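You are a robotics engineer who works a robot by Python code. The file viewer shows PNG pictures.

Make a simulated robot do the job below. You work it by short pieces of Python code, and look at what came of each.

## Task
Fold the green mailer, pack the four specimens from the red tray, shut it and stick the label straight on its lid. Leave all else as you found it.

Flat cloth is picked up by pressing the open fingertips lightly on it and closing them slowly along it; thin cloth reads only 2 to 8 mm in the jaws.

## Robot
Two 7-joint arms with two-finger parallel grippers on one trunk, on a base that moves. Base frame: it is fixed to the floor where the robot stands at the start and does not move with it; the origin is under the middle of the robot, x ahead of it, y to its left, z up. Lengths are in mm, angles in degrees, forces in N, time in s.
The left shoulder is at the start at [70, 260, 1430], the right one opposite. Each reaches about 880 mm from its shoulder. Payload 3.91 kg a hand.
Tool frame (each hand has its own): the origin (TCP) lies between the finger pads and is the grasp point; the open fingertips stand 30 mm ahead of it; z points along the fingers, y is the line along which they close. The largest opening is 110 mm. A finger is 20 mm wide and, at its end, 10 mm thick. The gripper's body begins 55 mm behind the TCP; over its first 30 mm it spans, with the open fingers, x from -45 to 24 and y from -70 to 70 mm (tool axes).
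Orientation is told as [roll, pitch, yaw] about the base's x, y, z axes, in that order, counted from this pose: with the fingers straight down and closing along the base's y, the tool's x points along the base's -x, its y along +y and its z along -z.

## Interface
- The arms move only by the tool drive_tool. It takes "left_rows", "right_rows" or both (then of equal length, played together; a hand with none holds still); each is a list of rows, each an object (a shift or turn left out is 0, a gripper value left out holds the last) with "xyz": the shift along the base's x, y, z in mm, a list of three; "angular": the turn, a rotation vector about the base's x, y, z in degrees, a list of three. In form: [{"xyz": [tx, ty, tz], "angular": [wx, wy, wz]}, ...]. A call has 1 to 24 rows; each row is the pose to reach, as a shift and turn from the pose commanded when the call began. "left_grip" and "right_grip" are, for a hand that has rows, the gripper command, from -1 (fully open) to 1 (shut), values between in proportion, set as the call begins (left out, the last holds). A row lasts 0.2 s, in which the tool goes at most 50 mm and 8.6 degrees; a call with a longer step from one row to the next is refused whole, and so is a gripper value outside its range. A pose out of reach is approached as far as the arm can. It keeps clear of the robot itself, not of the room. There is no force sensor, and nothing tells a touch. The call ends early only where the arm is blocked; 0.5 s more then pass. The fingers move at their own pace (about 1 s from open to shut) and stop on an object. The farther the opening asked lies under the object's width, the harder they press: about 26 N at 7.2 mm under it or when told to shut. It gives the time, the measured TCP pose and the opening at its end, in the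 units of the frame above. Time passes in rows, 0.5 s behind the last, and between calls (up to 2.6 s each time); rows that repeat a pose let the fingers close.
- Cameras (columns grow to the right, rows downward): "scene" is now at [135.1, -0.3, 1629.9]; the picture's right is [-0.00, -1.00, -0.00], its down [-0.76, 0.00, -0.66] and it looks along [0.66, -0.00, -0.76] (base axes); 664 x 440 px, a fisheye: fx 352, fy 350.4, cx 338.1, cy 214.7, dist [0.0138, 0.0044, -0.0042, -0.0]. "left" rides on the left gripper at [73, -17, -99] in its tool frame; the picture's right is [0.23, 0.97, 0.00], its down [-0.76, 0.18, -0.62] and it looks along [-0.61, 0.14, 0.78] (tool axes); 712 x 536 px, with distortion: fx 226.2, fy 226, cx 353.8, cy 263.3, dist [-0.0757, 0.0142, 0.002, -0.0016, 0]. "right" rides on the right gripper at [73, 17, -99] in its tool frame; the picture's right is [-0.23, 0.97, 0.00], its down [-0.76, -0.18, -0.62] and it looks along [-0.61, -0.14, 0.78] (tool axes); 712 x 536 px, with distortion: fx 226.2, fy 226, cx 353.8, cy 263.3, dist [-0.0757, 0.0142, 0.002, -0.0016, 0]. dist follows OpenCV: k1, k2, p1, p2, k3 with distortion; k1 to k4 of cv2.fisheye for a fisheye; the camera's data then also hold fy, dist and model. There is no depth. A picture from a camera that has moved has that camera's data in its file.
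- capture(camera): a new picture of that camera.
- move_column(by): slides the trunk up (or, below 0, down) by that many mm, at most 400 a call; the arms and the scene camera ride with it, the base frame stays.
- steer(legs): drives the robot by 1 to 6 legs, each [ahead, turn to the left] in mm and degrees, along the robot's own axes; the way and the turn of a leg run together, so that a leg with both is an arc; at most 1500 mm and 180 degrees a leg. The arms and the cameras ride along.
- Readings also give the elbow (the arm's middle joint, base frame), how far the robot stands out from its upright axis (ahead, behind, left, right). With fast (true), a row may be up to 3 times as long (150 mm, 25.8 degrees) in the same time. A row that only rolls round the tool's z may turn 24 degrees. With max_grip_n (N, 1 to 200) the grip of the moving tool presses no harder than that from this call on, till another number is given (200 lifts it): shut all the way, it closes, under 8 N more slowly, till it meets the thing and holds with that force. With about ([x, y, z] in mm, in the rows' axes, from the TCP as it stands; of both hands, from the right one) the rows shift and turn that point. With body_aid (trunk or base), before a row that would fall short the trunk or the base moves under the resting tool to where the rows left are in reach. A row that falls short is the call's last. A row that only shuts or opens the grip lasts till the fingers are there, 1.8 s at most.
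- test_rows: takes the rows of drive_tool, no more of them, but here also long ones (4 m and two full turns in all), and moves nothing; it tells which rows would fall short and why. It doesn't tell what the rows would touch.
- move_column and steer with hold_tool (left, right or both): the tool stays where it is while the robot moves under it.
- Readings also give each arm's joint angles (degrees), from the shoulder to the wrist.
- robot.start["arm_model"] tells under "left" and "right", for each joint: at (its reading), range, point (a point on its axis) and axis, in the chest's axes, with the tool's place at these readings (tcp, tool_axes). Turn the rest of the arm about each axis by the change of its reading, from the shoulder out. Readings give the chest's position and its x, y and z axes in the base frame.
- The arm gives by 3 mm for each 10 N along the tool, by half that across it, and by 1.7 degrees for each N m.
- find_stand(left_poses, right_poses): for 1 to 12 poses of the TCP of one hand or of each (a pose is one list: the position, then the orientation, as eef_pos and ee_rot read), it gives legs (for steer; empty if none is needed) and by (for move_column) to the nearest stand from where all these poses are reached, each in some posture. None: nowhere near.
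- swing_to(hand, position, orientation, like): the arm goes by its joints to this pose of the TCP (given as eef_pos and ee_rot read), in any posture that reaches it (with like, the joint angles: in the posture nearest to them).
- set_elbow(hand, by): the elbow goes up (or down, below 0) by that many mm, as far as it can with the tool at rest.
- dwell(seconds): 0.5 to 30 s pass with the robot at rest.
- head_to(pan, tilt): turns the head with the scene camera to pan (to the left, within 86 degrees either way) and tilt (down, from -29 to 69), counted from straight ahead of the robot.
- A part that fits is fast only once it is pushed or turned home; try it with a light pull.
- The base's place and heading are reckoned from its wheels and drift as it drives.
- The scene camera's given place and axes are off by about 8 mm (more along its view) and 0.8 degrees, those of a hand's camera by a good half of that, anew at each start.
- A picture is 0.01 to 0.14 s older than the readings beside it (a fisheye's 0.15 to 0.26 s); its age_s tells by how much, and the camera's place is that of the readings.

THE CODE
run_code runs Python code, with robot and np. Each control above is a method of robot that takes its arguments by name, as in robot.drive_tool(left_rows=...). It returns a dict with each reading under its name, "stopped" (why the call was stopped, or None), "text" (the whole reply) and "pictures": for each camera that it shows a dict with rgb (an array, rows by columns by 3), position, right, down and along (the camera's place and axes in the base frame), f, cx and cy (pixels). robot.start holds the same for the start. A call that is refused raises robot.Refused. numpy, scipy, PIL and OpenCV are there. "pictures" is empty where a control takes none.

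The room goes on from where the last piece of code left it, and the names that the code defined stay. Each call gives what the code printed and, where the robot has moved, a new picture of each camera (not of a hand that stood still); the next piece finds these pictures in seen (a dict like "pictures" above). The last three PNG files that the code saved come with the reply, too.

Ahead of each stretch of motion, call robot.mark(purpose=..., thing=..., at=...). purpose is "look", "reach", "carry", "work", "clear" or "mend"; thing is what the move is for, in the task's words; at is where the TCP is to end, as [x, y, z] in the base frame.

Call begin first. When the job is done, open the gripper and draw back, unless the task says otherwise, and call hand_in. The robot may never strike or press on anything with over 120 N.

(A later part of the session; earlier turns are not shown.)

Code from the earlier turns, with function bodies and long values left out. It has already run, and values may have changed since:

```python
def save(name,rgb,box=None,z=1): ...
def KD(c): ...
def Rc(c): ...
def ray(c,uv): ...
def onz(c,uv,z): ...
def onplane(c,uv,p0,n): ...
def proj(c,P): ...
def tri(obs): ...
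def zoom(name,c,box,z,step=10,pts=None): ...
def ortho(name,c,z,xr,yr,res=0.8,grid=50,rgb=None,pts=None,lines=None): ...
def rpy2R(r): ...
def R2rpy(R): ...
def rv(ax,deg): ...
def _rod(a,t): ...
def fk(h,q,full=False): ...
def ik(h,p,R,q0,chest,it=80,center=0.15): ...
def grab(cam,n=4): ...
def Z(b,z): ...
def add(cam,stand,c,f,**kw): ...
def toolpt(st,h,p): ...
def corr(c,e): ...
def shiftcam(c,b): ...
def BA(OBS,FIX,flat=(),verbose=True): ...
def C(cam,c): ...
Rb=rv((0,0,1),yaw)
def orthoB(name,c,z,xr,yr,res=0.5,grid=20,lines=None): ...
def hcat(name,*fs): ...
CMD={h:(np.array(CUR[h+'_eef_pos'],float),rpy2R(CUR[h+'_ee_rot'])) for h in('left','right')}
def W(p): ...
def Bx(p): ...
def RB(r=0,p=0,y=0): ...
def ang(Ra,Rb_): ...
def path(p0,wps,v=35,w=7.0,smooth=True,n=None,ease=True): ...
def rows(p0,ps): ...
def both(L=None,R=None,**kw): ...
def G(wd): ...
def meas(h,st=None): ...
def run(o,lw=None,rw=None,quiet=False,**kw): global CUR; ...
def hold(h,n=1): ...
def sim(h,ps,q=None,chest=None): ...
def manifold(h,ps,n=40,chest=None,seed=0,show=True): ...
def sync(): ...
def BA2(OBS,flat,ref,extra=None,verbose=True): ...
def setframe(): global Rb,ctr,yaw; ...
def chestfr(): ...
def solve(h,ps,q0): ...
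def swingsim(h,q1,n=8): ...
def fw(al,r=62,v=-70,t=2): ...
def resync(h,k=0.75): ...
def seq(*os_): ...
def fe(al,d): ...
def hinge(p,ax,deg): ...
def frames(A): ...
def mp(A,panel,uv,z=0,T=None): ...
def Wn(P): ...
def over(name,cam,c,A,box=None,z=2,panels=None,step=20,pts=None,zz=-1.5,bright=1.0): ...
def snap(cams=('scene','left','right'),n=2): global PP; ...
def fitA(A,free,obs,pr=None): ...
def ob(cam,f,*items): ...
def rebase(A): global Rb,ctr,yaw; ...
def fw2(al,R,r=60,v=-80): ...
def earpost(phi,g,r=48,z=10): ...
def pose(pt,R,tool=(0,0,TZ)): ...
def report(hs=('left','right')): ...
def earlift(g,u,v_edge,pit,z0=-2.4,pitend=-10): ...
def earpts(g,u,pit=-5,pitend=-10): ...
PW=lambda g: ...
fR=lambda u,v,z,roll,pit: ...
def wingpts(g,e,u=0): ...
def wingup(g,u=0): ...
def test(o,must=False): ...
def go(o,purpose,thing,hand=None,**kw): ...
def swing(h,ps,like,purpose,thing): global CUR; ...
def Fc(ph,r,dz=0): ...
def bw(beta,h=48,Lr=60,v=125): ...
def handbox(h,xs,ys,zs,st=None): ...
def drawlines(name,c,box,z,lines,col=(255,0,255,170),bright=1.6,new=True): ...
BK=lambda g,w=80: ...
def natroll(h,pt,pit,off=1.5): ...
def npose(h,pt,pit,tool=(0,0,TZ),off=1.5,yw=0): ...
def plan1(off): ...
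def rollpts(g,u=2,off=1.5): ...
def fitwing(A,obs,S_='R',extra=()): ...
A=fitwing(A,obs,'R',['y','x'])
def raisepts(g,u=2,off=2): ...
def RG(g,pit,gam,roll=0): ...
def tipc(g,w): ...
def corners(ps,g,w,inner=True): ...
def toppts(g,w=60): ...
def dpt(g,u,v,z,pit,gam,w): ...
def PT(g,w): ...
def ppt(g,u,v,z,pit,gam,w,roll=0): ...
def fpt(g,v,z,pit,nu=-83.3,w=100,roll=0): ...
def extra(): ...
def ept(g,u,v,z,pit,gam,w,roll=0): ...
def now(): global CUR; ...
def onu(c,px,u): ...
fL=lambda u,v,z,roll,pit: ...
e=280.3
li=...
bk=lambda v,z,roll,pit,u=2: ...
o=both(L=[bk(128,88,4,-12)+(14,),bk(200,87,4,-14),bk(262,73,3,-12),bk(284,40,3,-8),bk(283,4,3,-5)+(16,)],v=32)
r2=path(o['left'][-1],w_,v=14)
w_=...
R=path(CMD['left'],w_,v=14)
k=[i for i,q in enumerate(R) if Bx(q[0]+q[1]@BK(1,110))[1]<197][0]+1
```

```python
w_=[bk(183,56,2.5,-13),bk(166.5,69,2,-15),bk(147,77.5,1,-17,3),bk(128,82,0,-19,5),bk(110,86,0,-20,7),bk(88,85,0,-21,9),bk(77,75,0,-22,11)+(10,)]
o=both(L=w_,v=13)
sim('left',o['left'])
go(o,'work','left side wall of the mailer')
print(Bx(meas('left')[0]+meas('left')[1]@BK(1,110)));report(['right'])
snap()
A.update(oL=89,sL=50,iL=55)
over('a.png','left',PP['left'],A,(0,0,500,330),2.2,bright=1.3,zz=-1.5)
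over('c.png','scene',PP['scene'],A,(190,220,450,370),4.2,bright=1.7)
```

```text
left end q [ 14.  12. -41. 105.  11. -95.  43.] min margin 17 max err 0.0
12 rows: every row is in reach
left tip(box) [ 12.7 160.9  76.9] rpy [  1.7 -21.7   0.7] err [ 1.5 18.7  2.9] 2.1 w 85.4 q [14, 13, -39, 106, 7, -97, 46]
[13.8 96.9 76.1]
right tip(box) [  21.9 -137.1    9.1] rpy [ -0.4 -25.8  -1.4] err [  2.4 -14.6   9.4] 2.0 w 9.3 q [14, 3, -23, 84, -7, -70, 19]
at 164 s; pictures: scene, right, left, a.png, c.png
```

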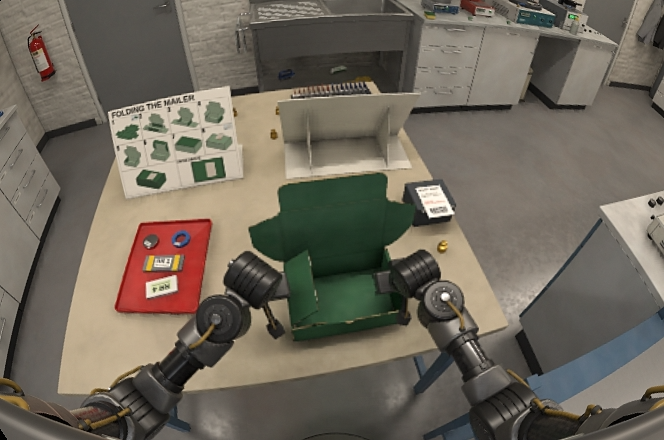

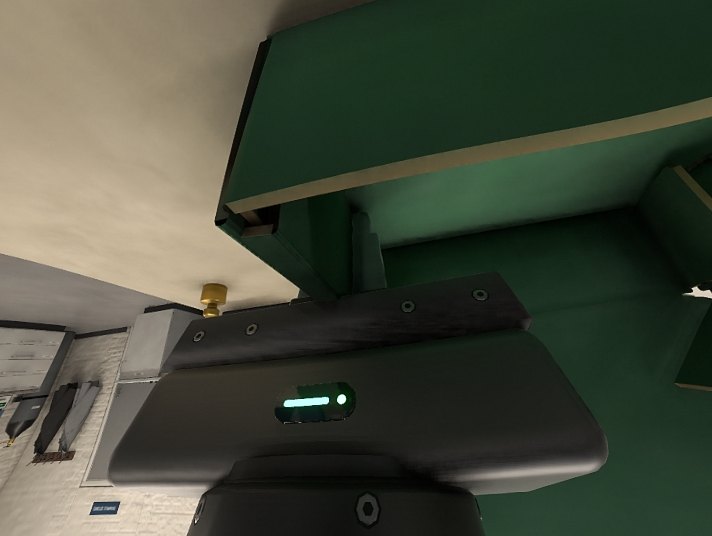

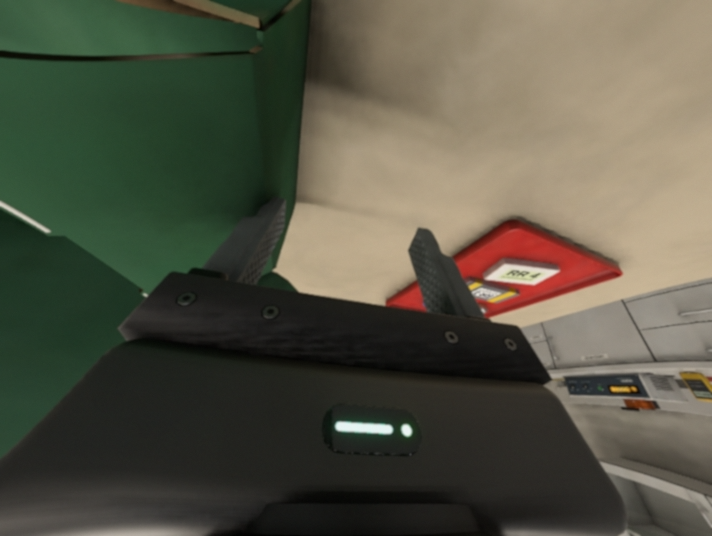

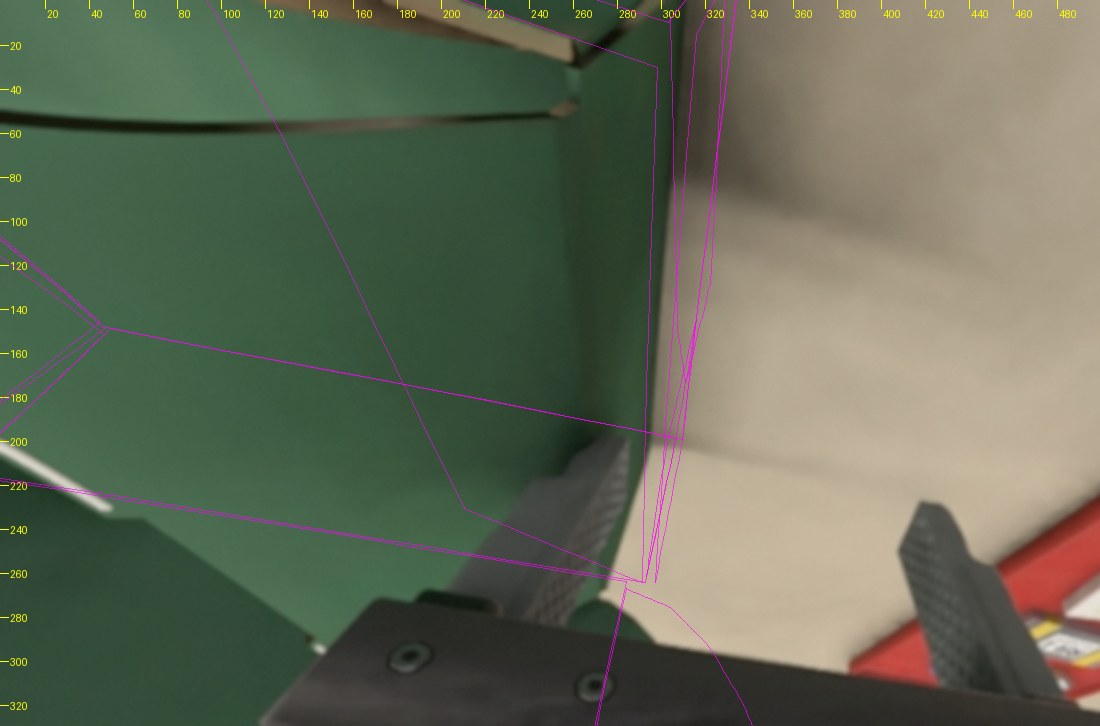

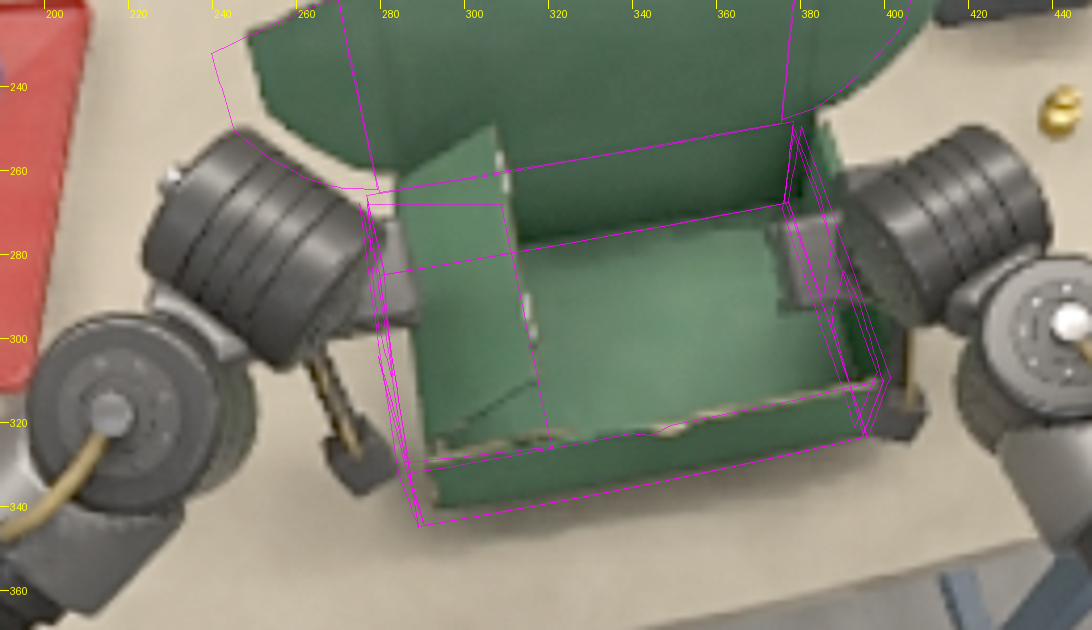

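```python
o=both(L=[bk(129,74,0,-21,9)],v=20)
go(o,'mend','left side wall of the mailer')
print(Bx(meas('left')[0]+meas('left')[1]@BK(1,110)));report(['right'])
snap()
A.update(oL=89,sL=22,iL=22)
over('a.png','left',PP['left'],A,(0,0,500,330),2.2,bright=1.5,zz=-1.5)
over('c.png','scene',PP['scene'],A,(190,220,450,370),4.2,bright=1.7)
save('b.png',(255*(PP['right']['rgb']/255.)**(1/2.2)),(160,100,712,400),2)
```

```text
4 rows: every row is in reach
left tip(box) [  8.8 192.7  71. ] rpy [ -0.  -21.2   0.2] err [-0.7 -0.4 -2.1] 0.3 w 109.9 q [7, 13, -29, 110, 6, -94, 37]
[  8.7 128.7  71.9]
right tip(box) [  24.  -122.9    9. ] rpy [ -0.3 -25.8   0. ] err [ 4.5 -0.7  9.3] 1.2 w 9.2 q [14, 2, -25, 84, -7, -71, 19]
at 168 s; pictures: scene, right, left, a.png, c.png, b.png
```

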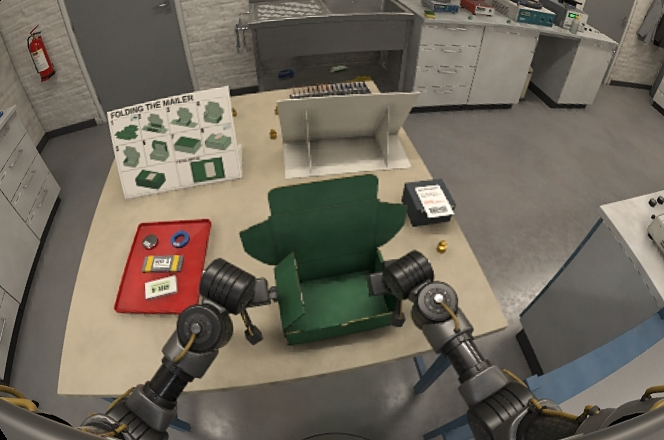

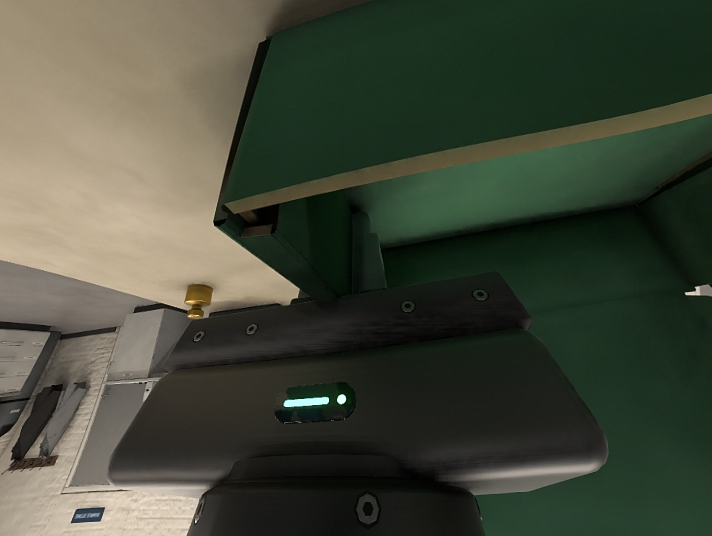

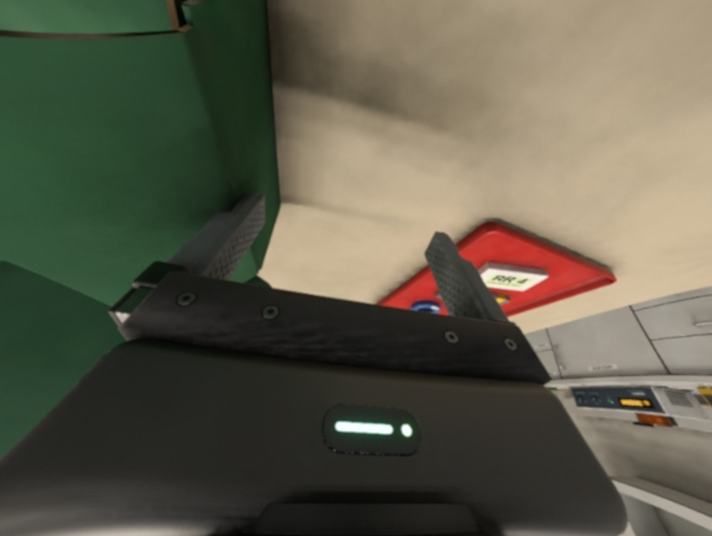

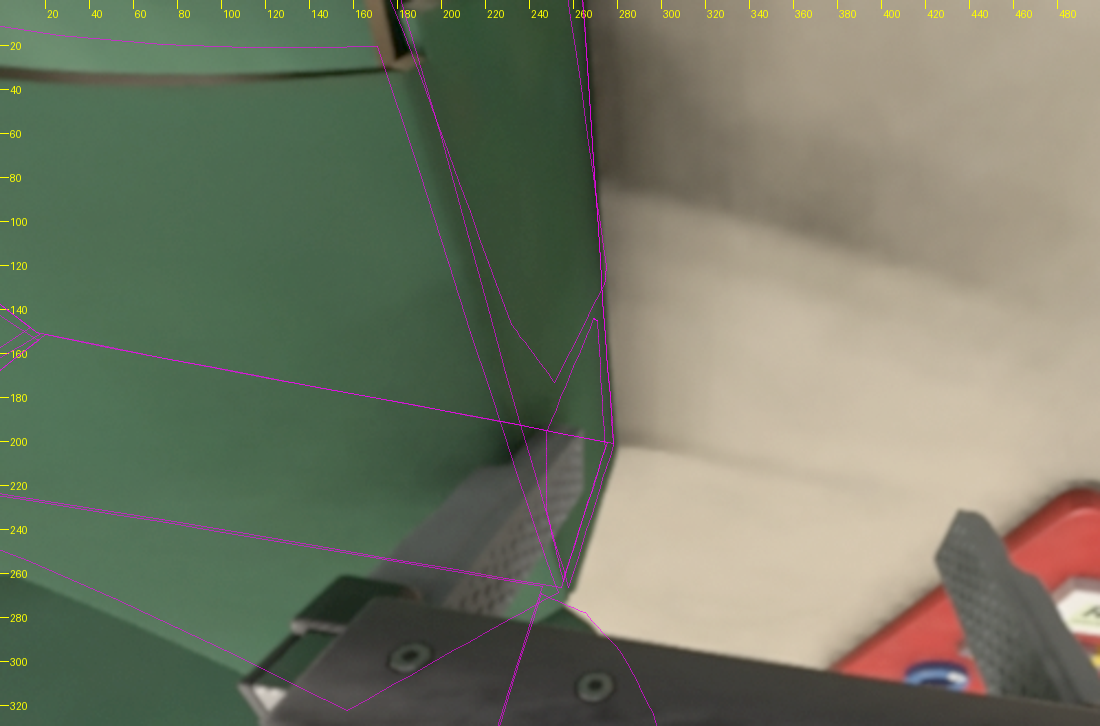

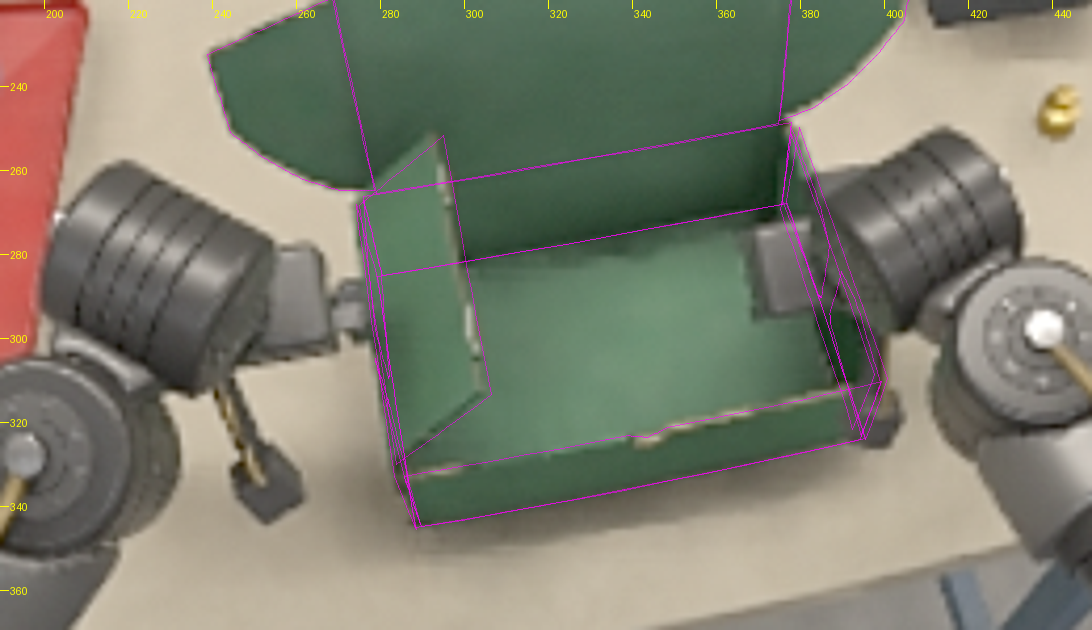

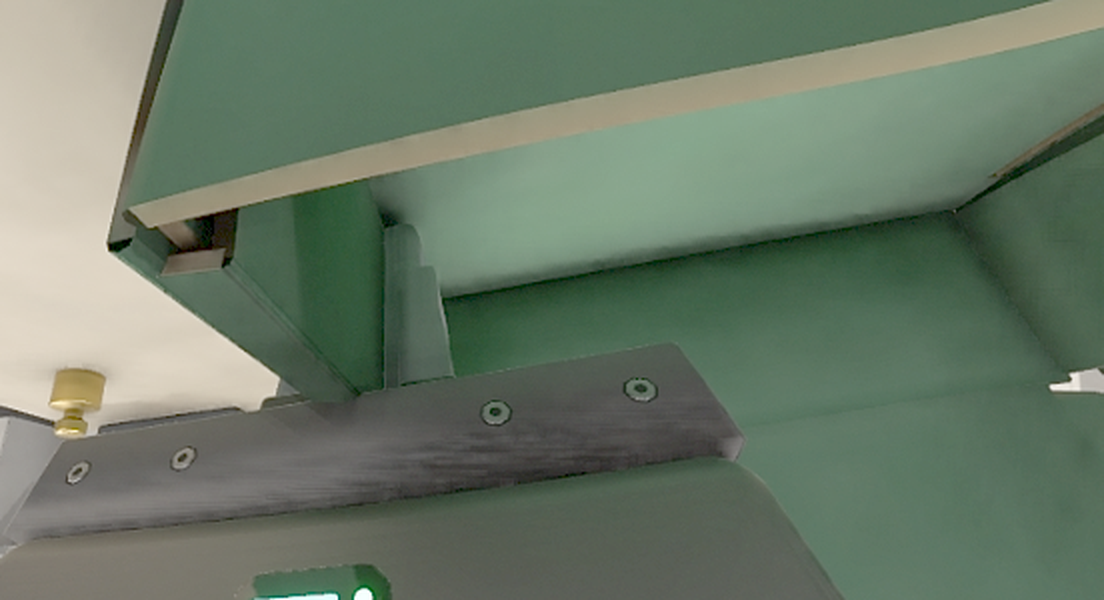

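```python
over('a.png','right',PP['right'],dict(A,x=0,y=-1,z=2),(560,100,712,400),3.4,bright=2.2,zz=0)
save('b.png',(255*(PP['right']['rgb']/255.)**(1/2.4)),(560,100,712,400),3.4)
save('c.png',(255*(PP['left']['rgb']/255.)**(1/2.4)),(100,0,300,80),5)
```

```text
at 168 s; pictures: a.png, b.png, c.png
```

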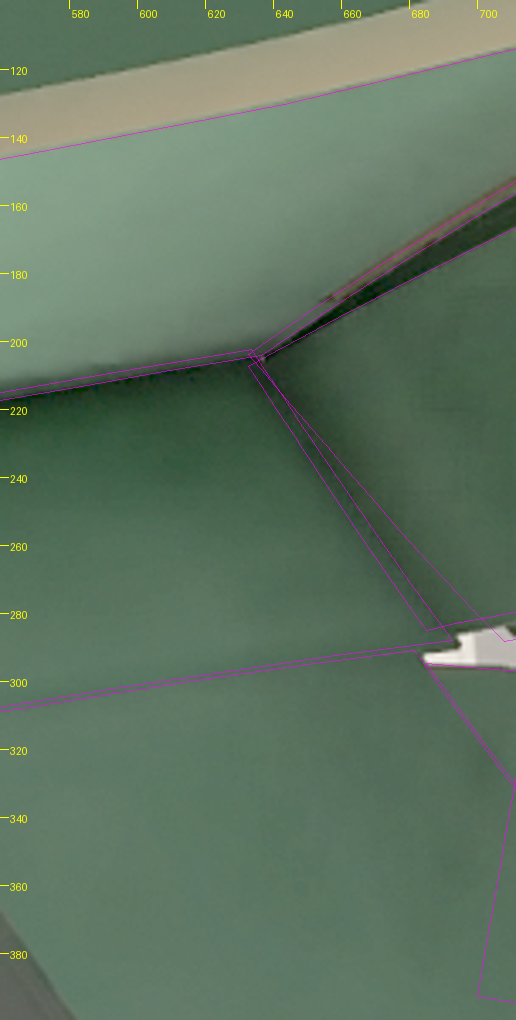

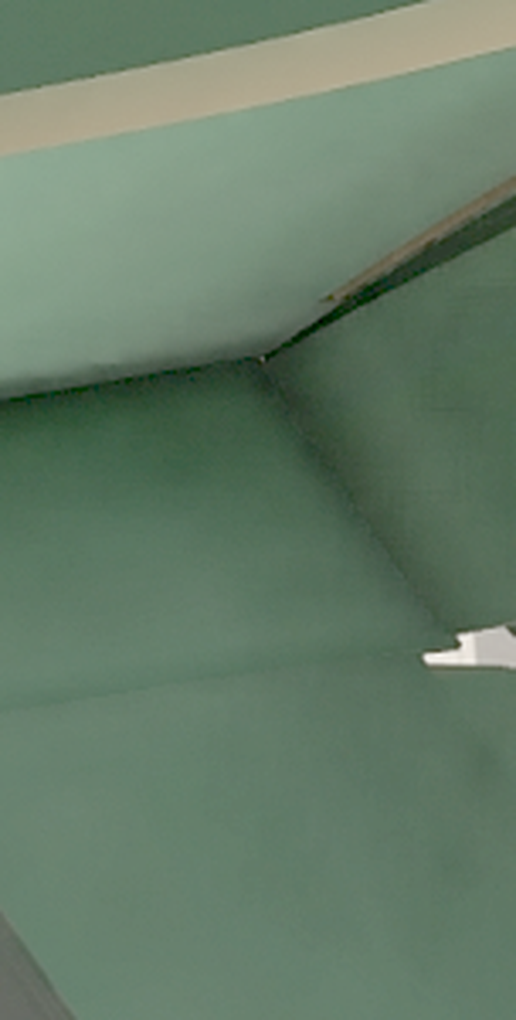

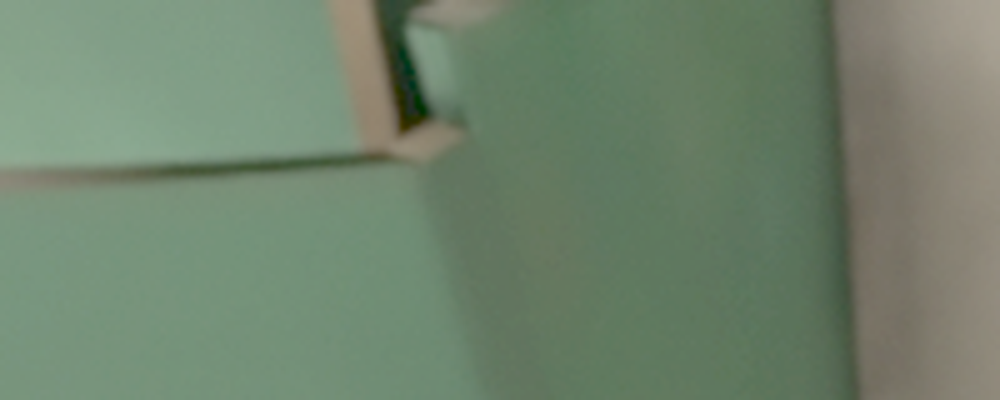

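```python
def err(h): return Rb.T@(meas(h)[0]-CMD[h][0])
o=both(L=[bk(130,90,0,-22,9),bk(123,98,0,-23,10),bk(110,98,0,-23,11)],v=11)
go(o,'work','left side wall of the mailer')
if abs(err('left')[1])<6:
    o=both(L=[bk(92,94,0,-23,12),bk(80,87,0,-23,13),bk(76,76,0,-23,14)+(8,)],v=11)
    go(o,'work','left side wall of the mailer')
print(Bx(meas('left')[0]+meas('left')[1]@BK(1,110)));report(['right'])
snap()
A.update(oL=89,sL=50,iL=55)
over('a.png','left',PP['left'],A,(0,0,500,330),2.2,bright=1.5,zz=-1.5)
over('c.png','scene',PP['scene'],A,(190,220,450,370),4.2,bright=1.7)
```

```text
5 rows: every row is in reach
left tip(box) [ 11.7 175.5  94.5] rpy [ -0.2 -23.2   0.1] err [ 0.2  1.6 -2.7] 0.3 w 109.1 q [11, 14, -34, 112, 6, -97, 42]
6 rows: every row is in reach
left tip(box) [ 15.  141.   73.8] rpy [ -0.6 -23.2   0.2] err [ 0.5  1.3 -1.4] 0.6 w 109.9 q [14, 12, -40, 105, 6, -93, 47]
[14.6 77.  75.3]
right tip(box) [  23.9 -122.3    9. ] rpy [ -0.2 -25.8   0.2] err [ 4.4 -0.2  9.3] 1.2 w 9.2 q [14, 2, -24, 84, -7, -71, 19]
at 171 s; pictures: scene, left, a.png, c.png
```

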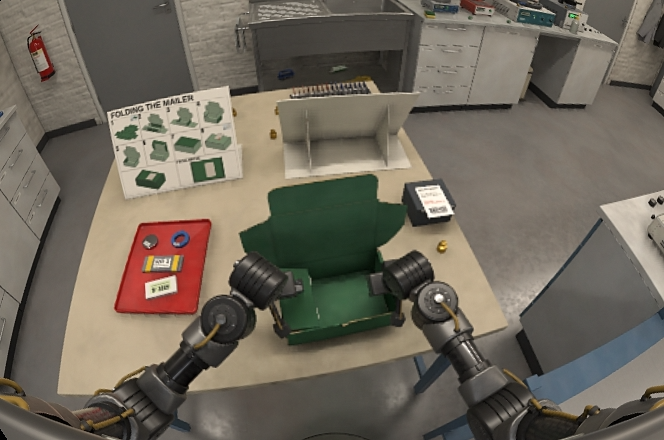

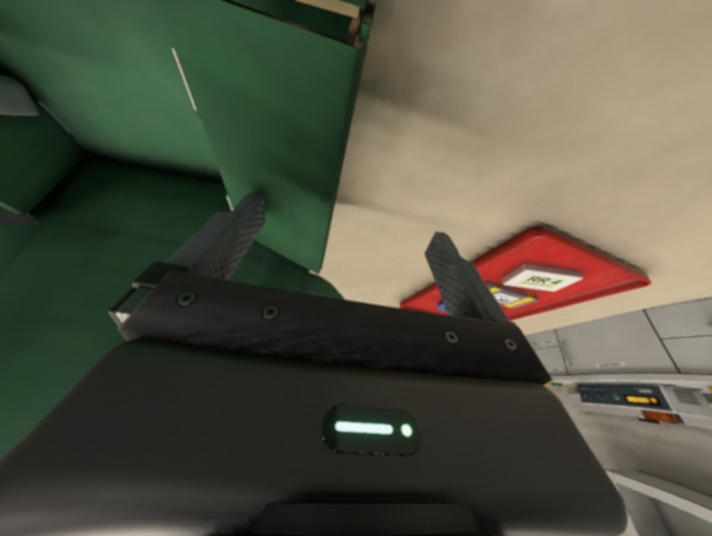

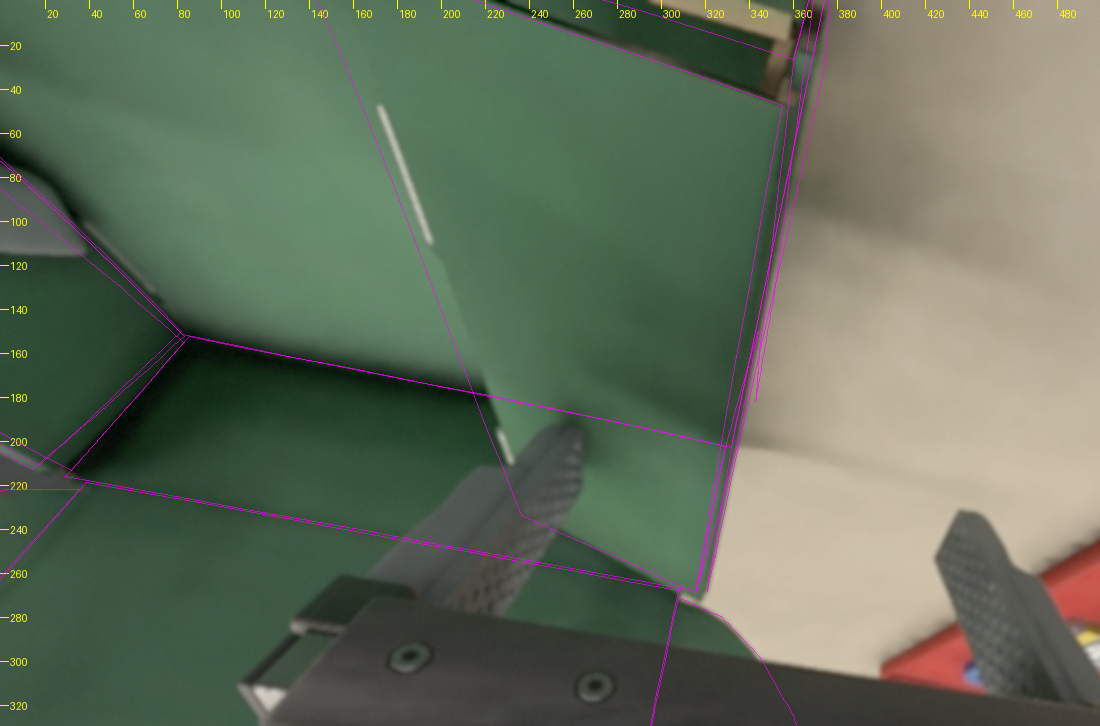

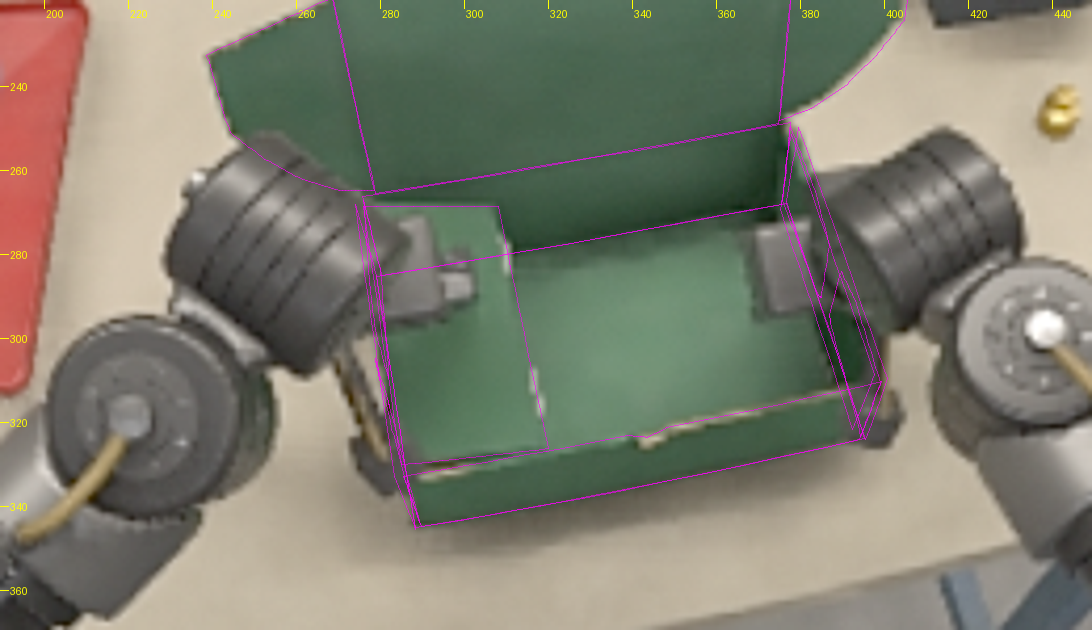

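```python
o=both(L=[pose((17,140,40),RB(0,-25.5))],v=9)
go(o,'work','left side wall of the mailer')
e=err('left')
if np.linalg.norm(e)<7:
    fin=pose((19,121.5,23),RB(0,-27))
    R=path(CMD['left'],[fin],v=9,ease=False)+[fin]
    go({'left':R},'work','left side wall of the mailer',lw=0)
report(['right'])
snap(n=4)
save('a.png',(255*(PP['left']['rgb']/255.)**(1/1.9)),(320,100,560,300),4.5)
save('b.png',(255*(PP['right']['rgb']/255.)**(1/2.2)),(600,130,712,260),7)
```

```text
5 rows: every row is in reach
left tip(box) [ 16.9 137.6  38.4] rpy [ -0.5 -25.6   0.4] err [-0.1 -2.2 -1.6] 0.5 w 110.0 q [15, 15, -46, 100, 7, -85, 53]
4 rows: every row is in reach
left tip(box) [ 18.2 123.6  19.7] rpy [ -0.1 -26.9   0. ] err [-0.8  2.1 -3.3] 0.1 w 9.0 q [18, 15, -53, 95, 10, -82, 56]
right tip(box) [  23.5 -121.5    9.2] rpy [ -0.3 -25.8   0.2] err [4.1 0.6 9.5] 1.2 w 9.1 q [14, 2, -25, 84, -7, -70, 19]
at 174 s; pictures: scene, left, a.png, b.png
```

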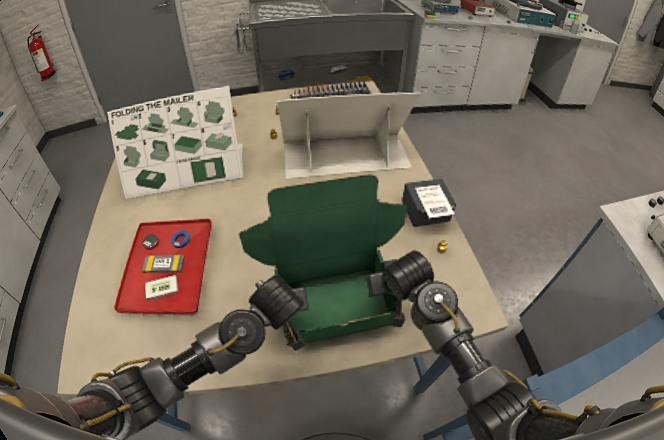

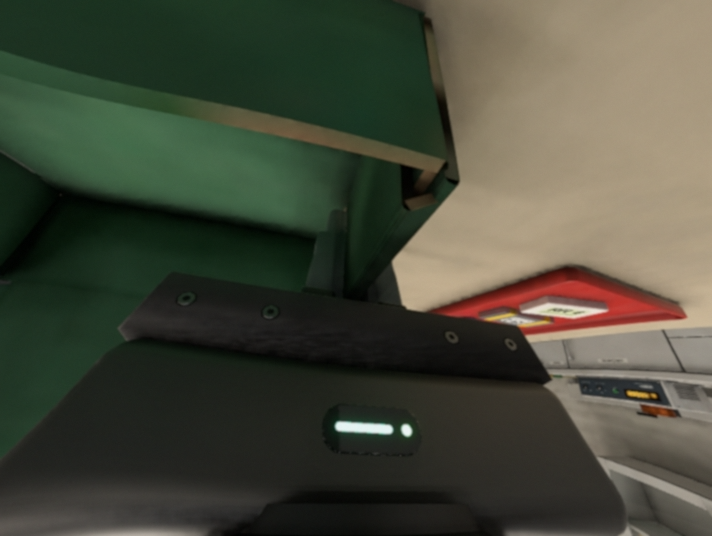

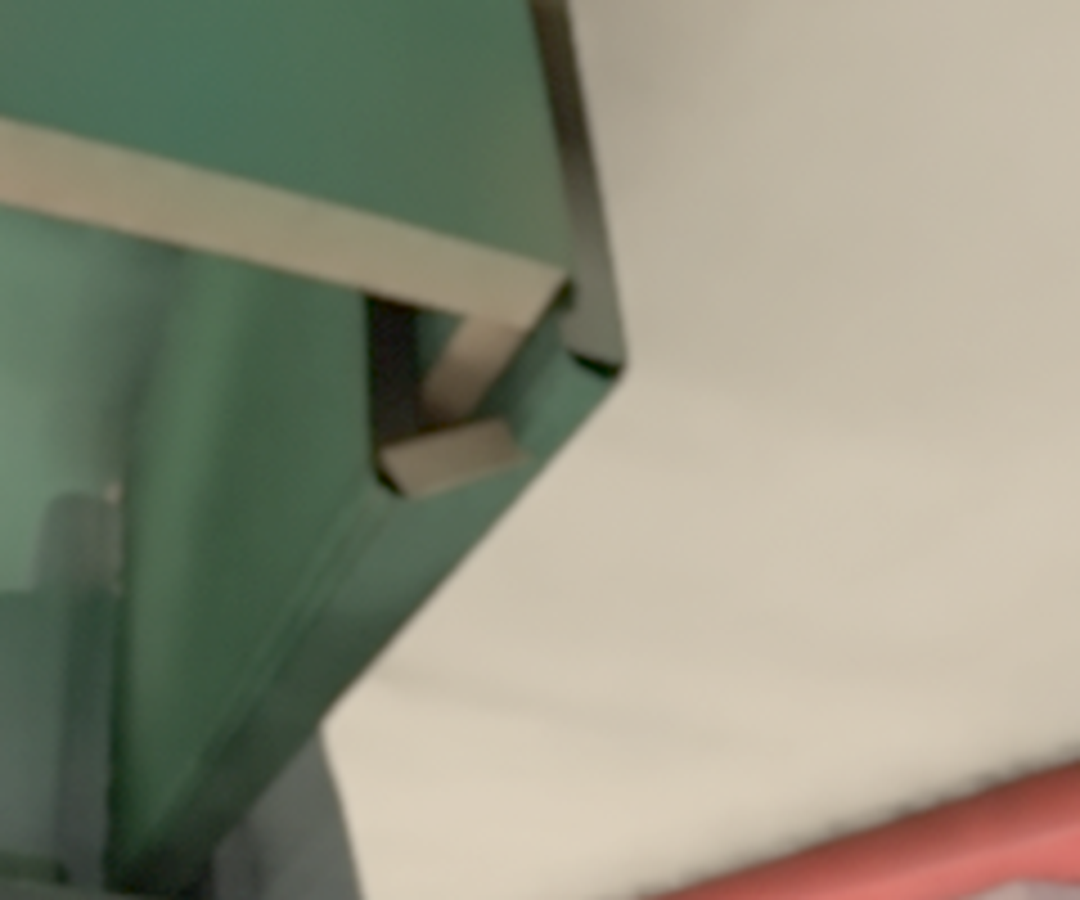

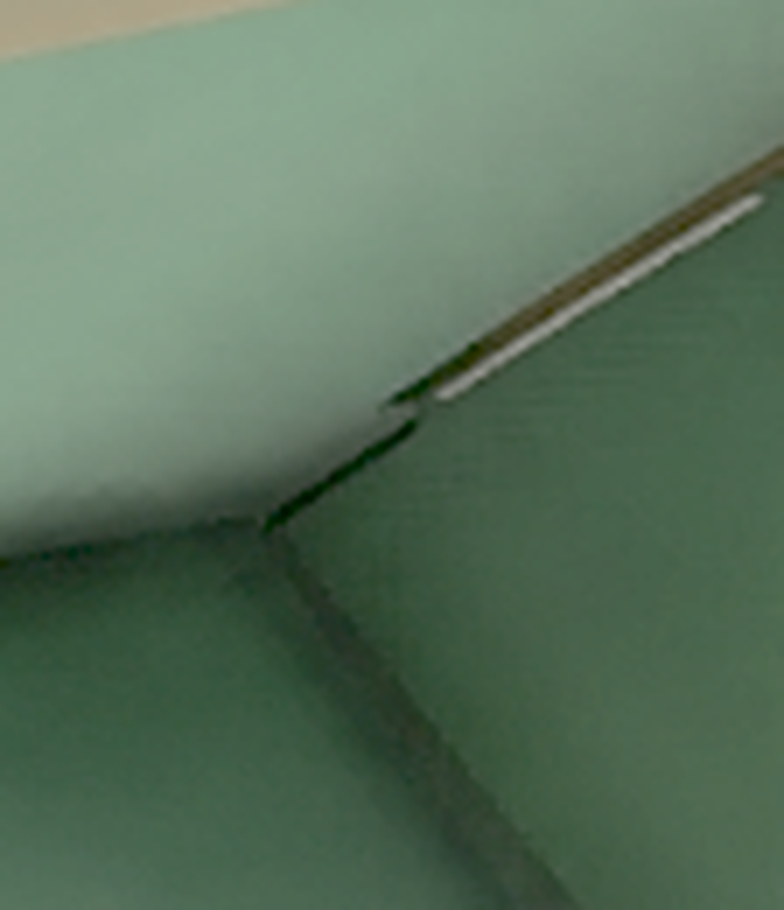

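```python
o=both(L=[pose((18,122.5,-3.5),RB(0,-27))],v=5)
go(o,'work','left side wall of the mailer',lw=0,max_grip_n=11)
extra();report(['right'])
snap(n=4)
save('a.png',(255*(PP['left']['rgb']/255.)**(1/1.9)),(320,100,560,300),4.5)
save('b.png',(255*(PP['right']['rgb']/255.)**(1/2.2)),(600,130,712,260),7)
```

```text
7 rows: every row is in reach
left tip(box) [ 17.8 123.4   8.3] rpy [ -0.  -25.7   0.2] err [ 0.5  0.8 12.1] 1.3 w 9.6 q [16, 14, -50, 93, 8, -81, 55]
extra {} []
right tip(box) [  23.4 -121.6    9.2] rpy [ -0.2 -25.8   0. ] err [4.  0.5 9.5] 1.2 w 9.1 q [14, 2, -24, 83, -7, -70, 19]
at 176 s; pictures: scene, left, a.png, b.png
```

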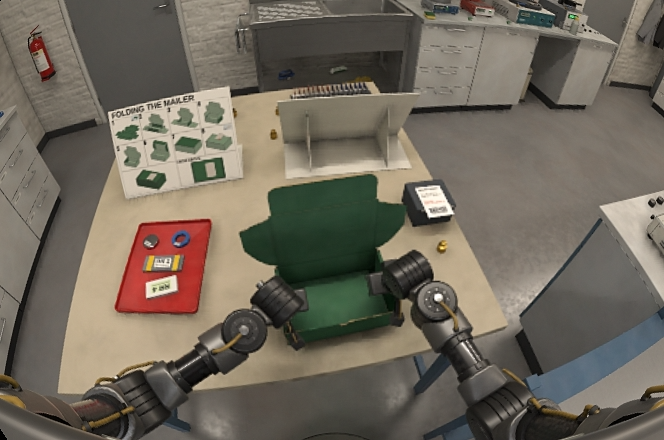

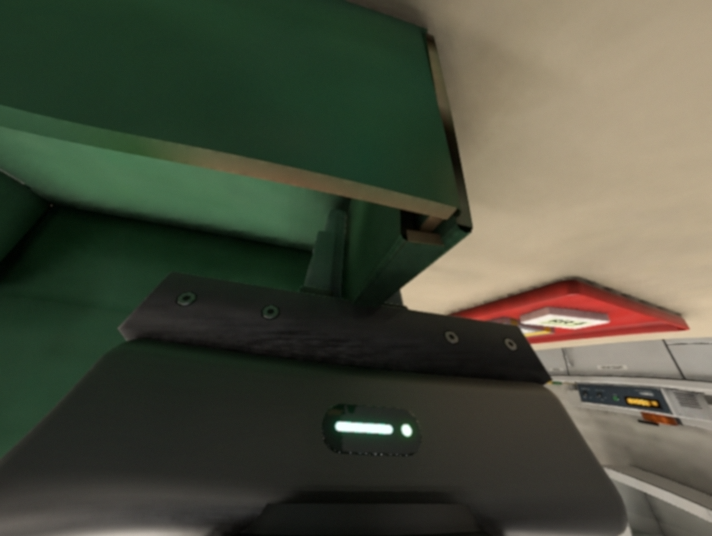

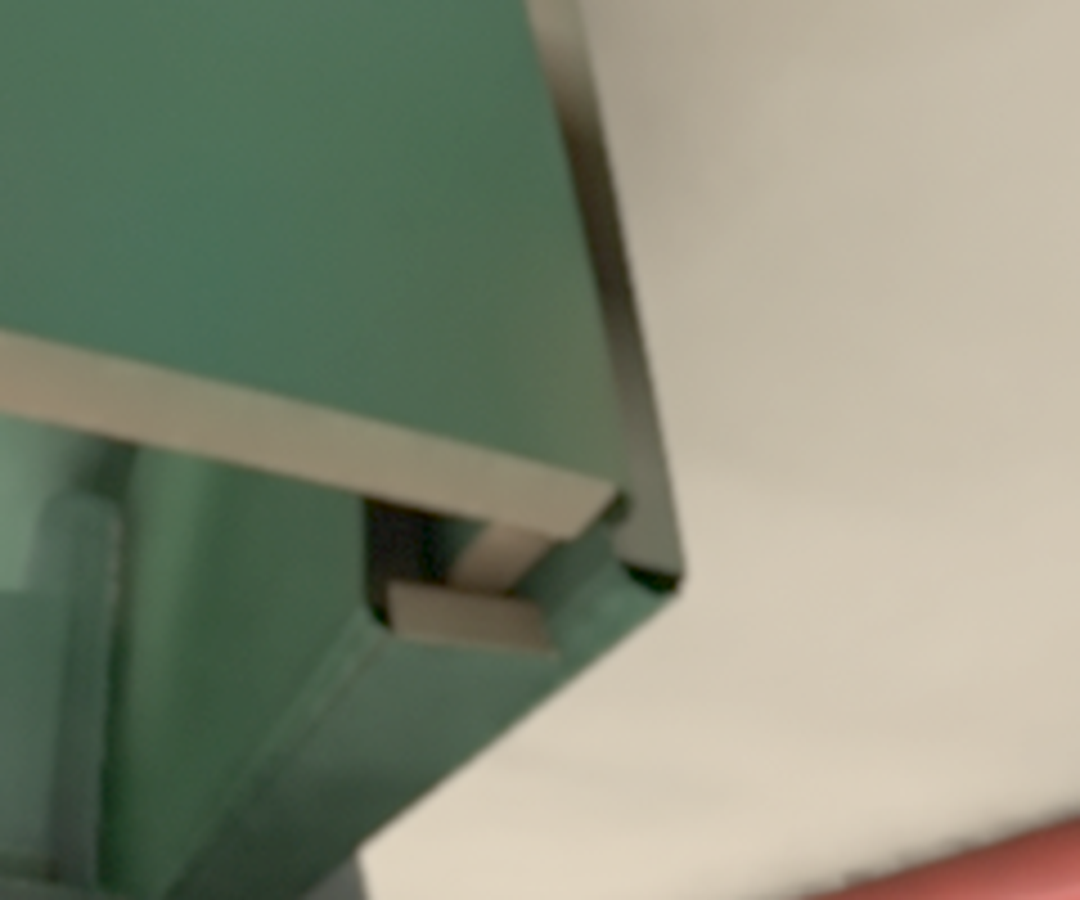

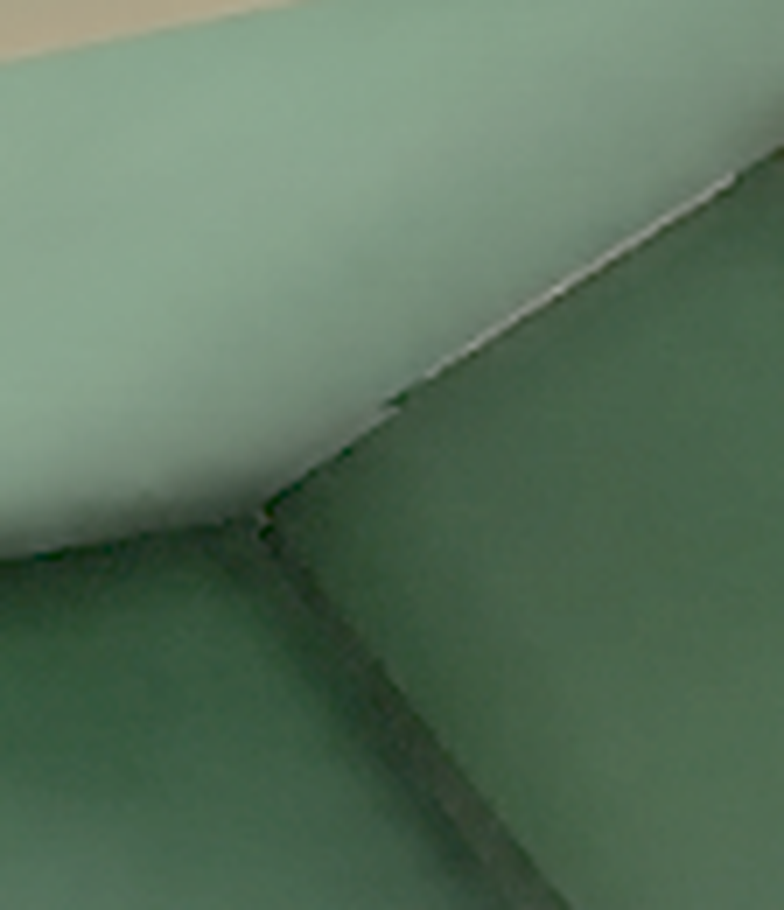

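```python
o=both(L=[pose((18,122.5,26),RB(0,-27))],R=[pose((20,-122,26),RB(0,-27))],v=9)
go(o,'clear','side walls of the mailer',lw=30,rw=30,max_grip_n=200)
extra()
snap(n=6)
save('a.png',(255*(PP['left']['rgb']/255.)**(1/1.9)),(0,100,560,320),2)
save('b.png',(255*(PP['right']['rgb']/255.)**(1/2.2)),(160,100,712,320),2)
over('c.png','scene',PP['scene'],dict(A,oL=90,sL=83,iL=97),(220,160,450,370),4.6,bright=1.7)
```

```text
5 rows: every row is in reach
left tip(box) [ 17.7 121.8  25. ] rpy [ -0.3 -27.2   0.1] err [-0.4 -0.5 -1.1] 0.3 w 29.5 q [18, 16, -54, 96, 10, -83, 56]
right tip(box) [  20.5 -120.2   25.6] rpy [  0.2 -26.9  -0.2] err [ 0.5  1.8 -0.4] 0.2 w 30.0 q [13, 3, -24, 88, -7, -73, 19]
extra {} []
at 178 s; pictures: scene, right, left, a.png, b.png, c.png
```

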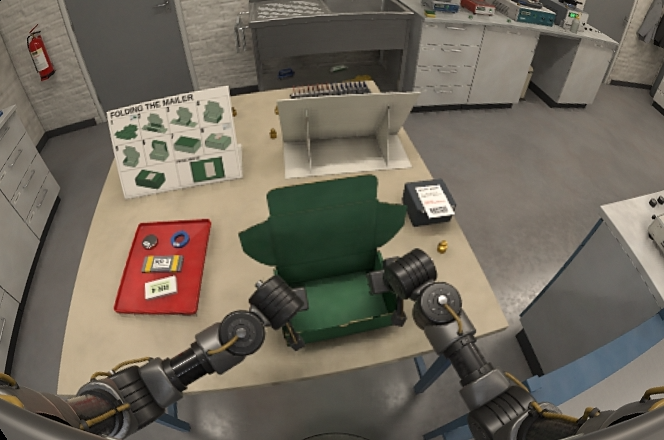

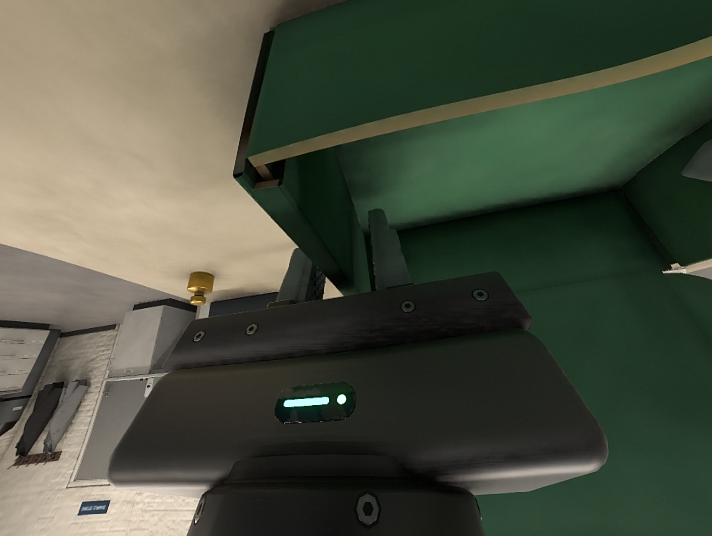

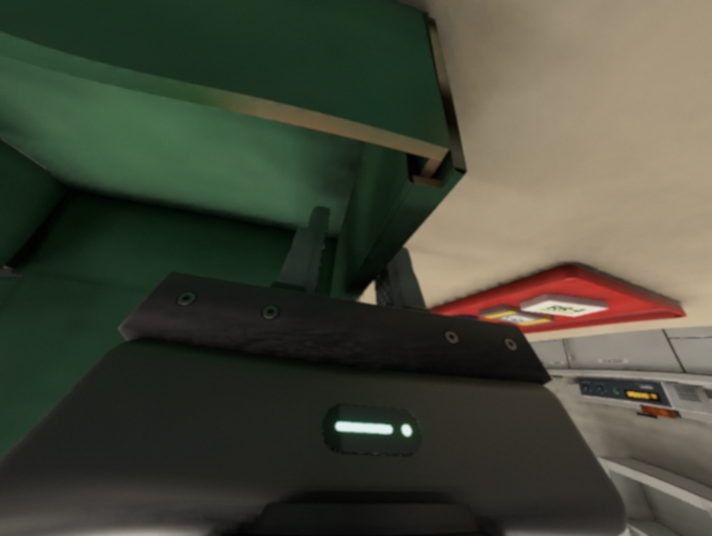

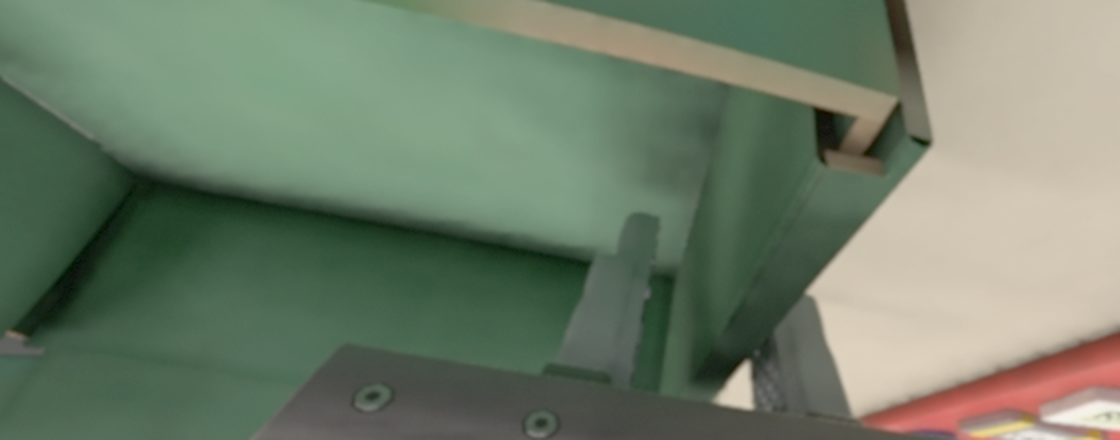

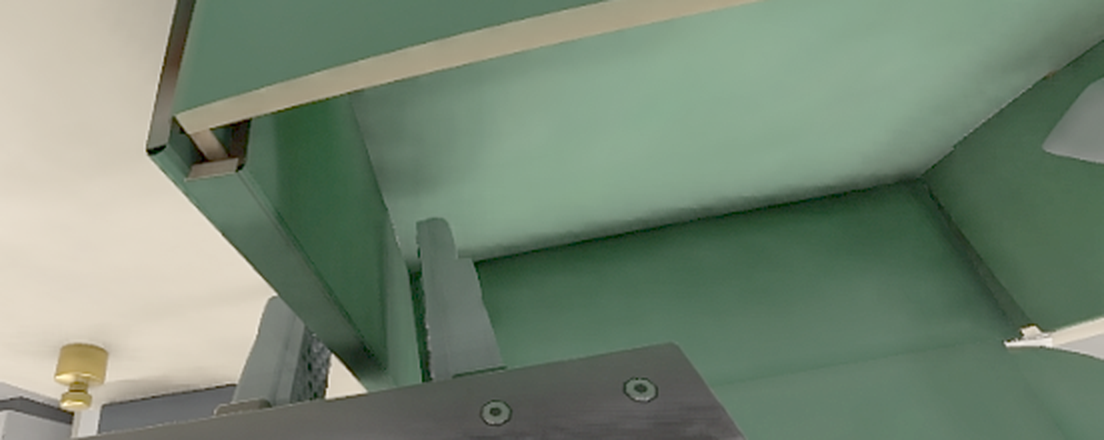

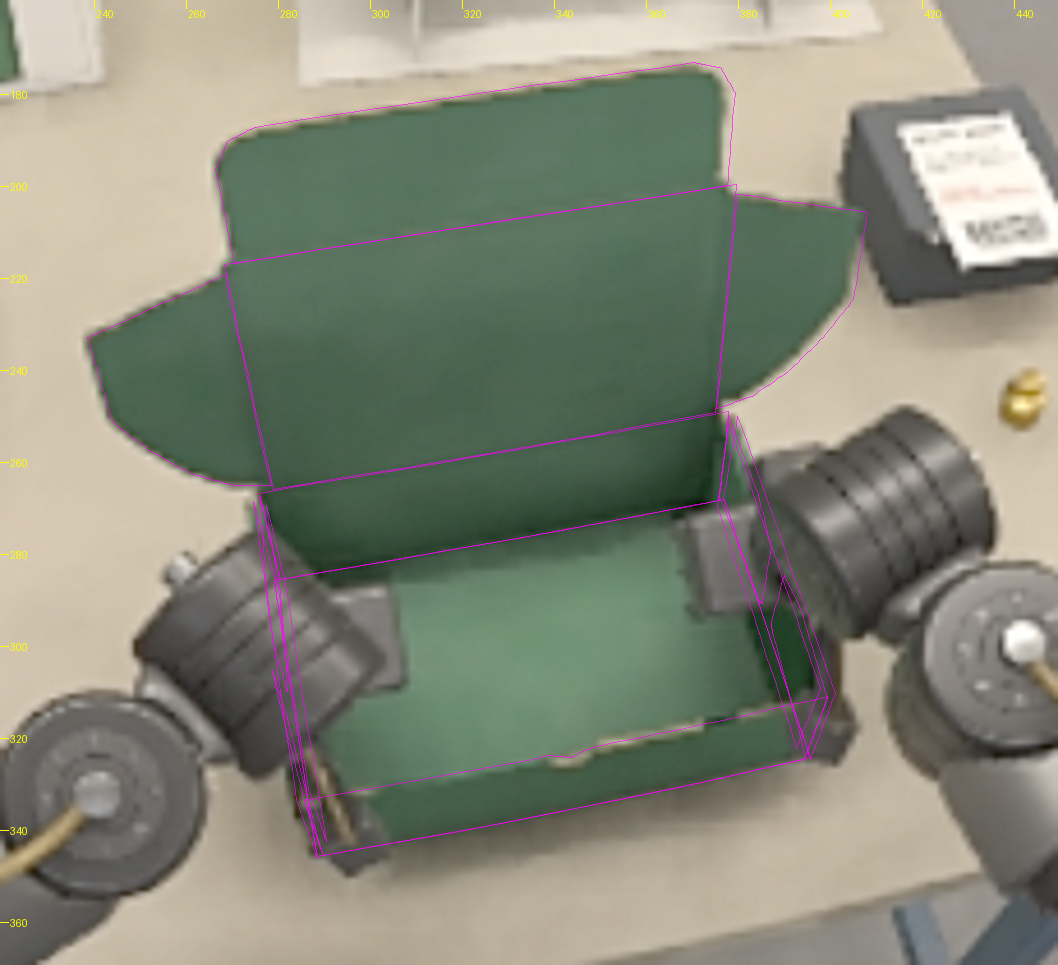

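```python
cs=grab('scene',10);CS=C('scene',cs)
ortho('a.png',CS,872,(950,1310),(150,470),res=0.33,grid=25)
zoom('b.png',cs,(105,210,220,320),9,10)
save('c.png',(255*(PP['left']['rgb']/255.)**(1/1.3)),(400,240,712,350),3.5)
```

```text
at 178 s; pictures: a.png, b.png, c.png
```

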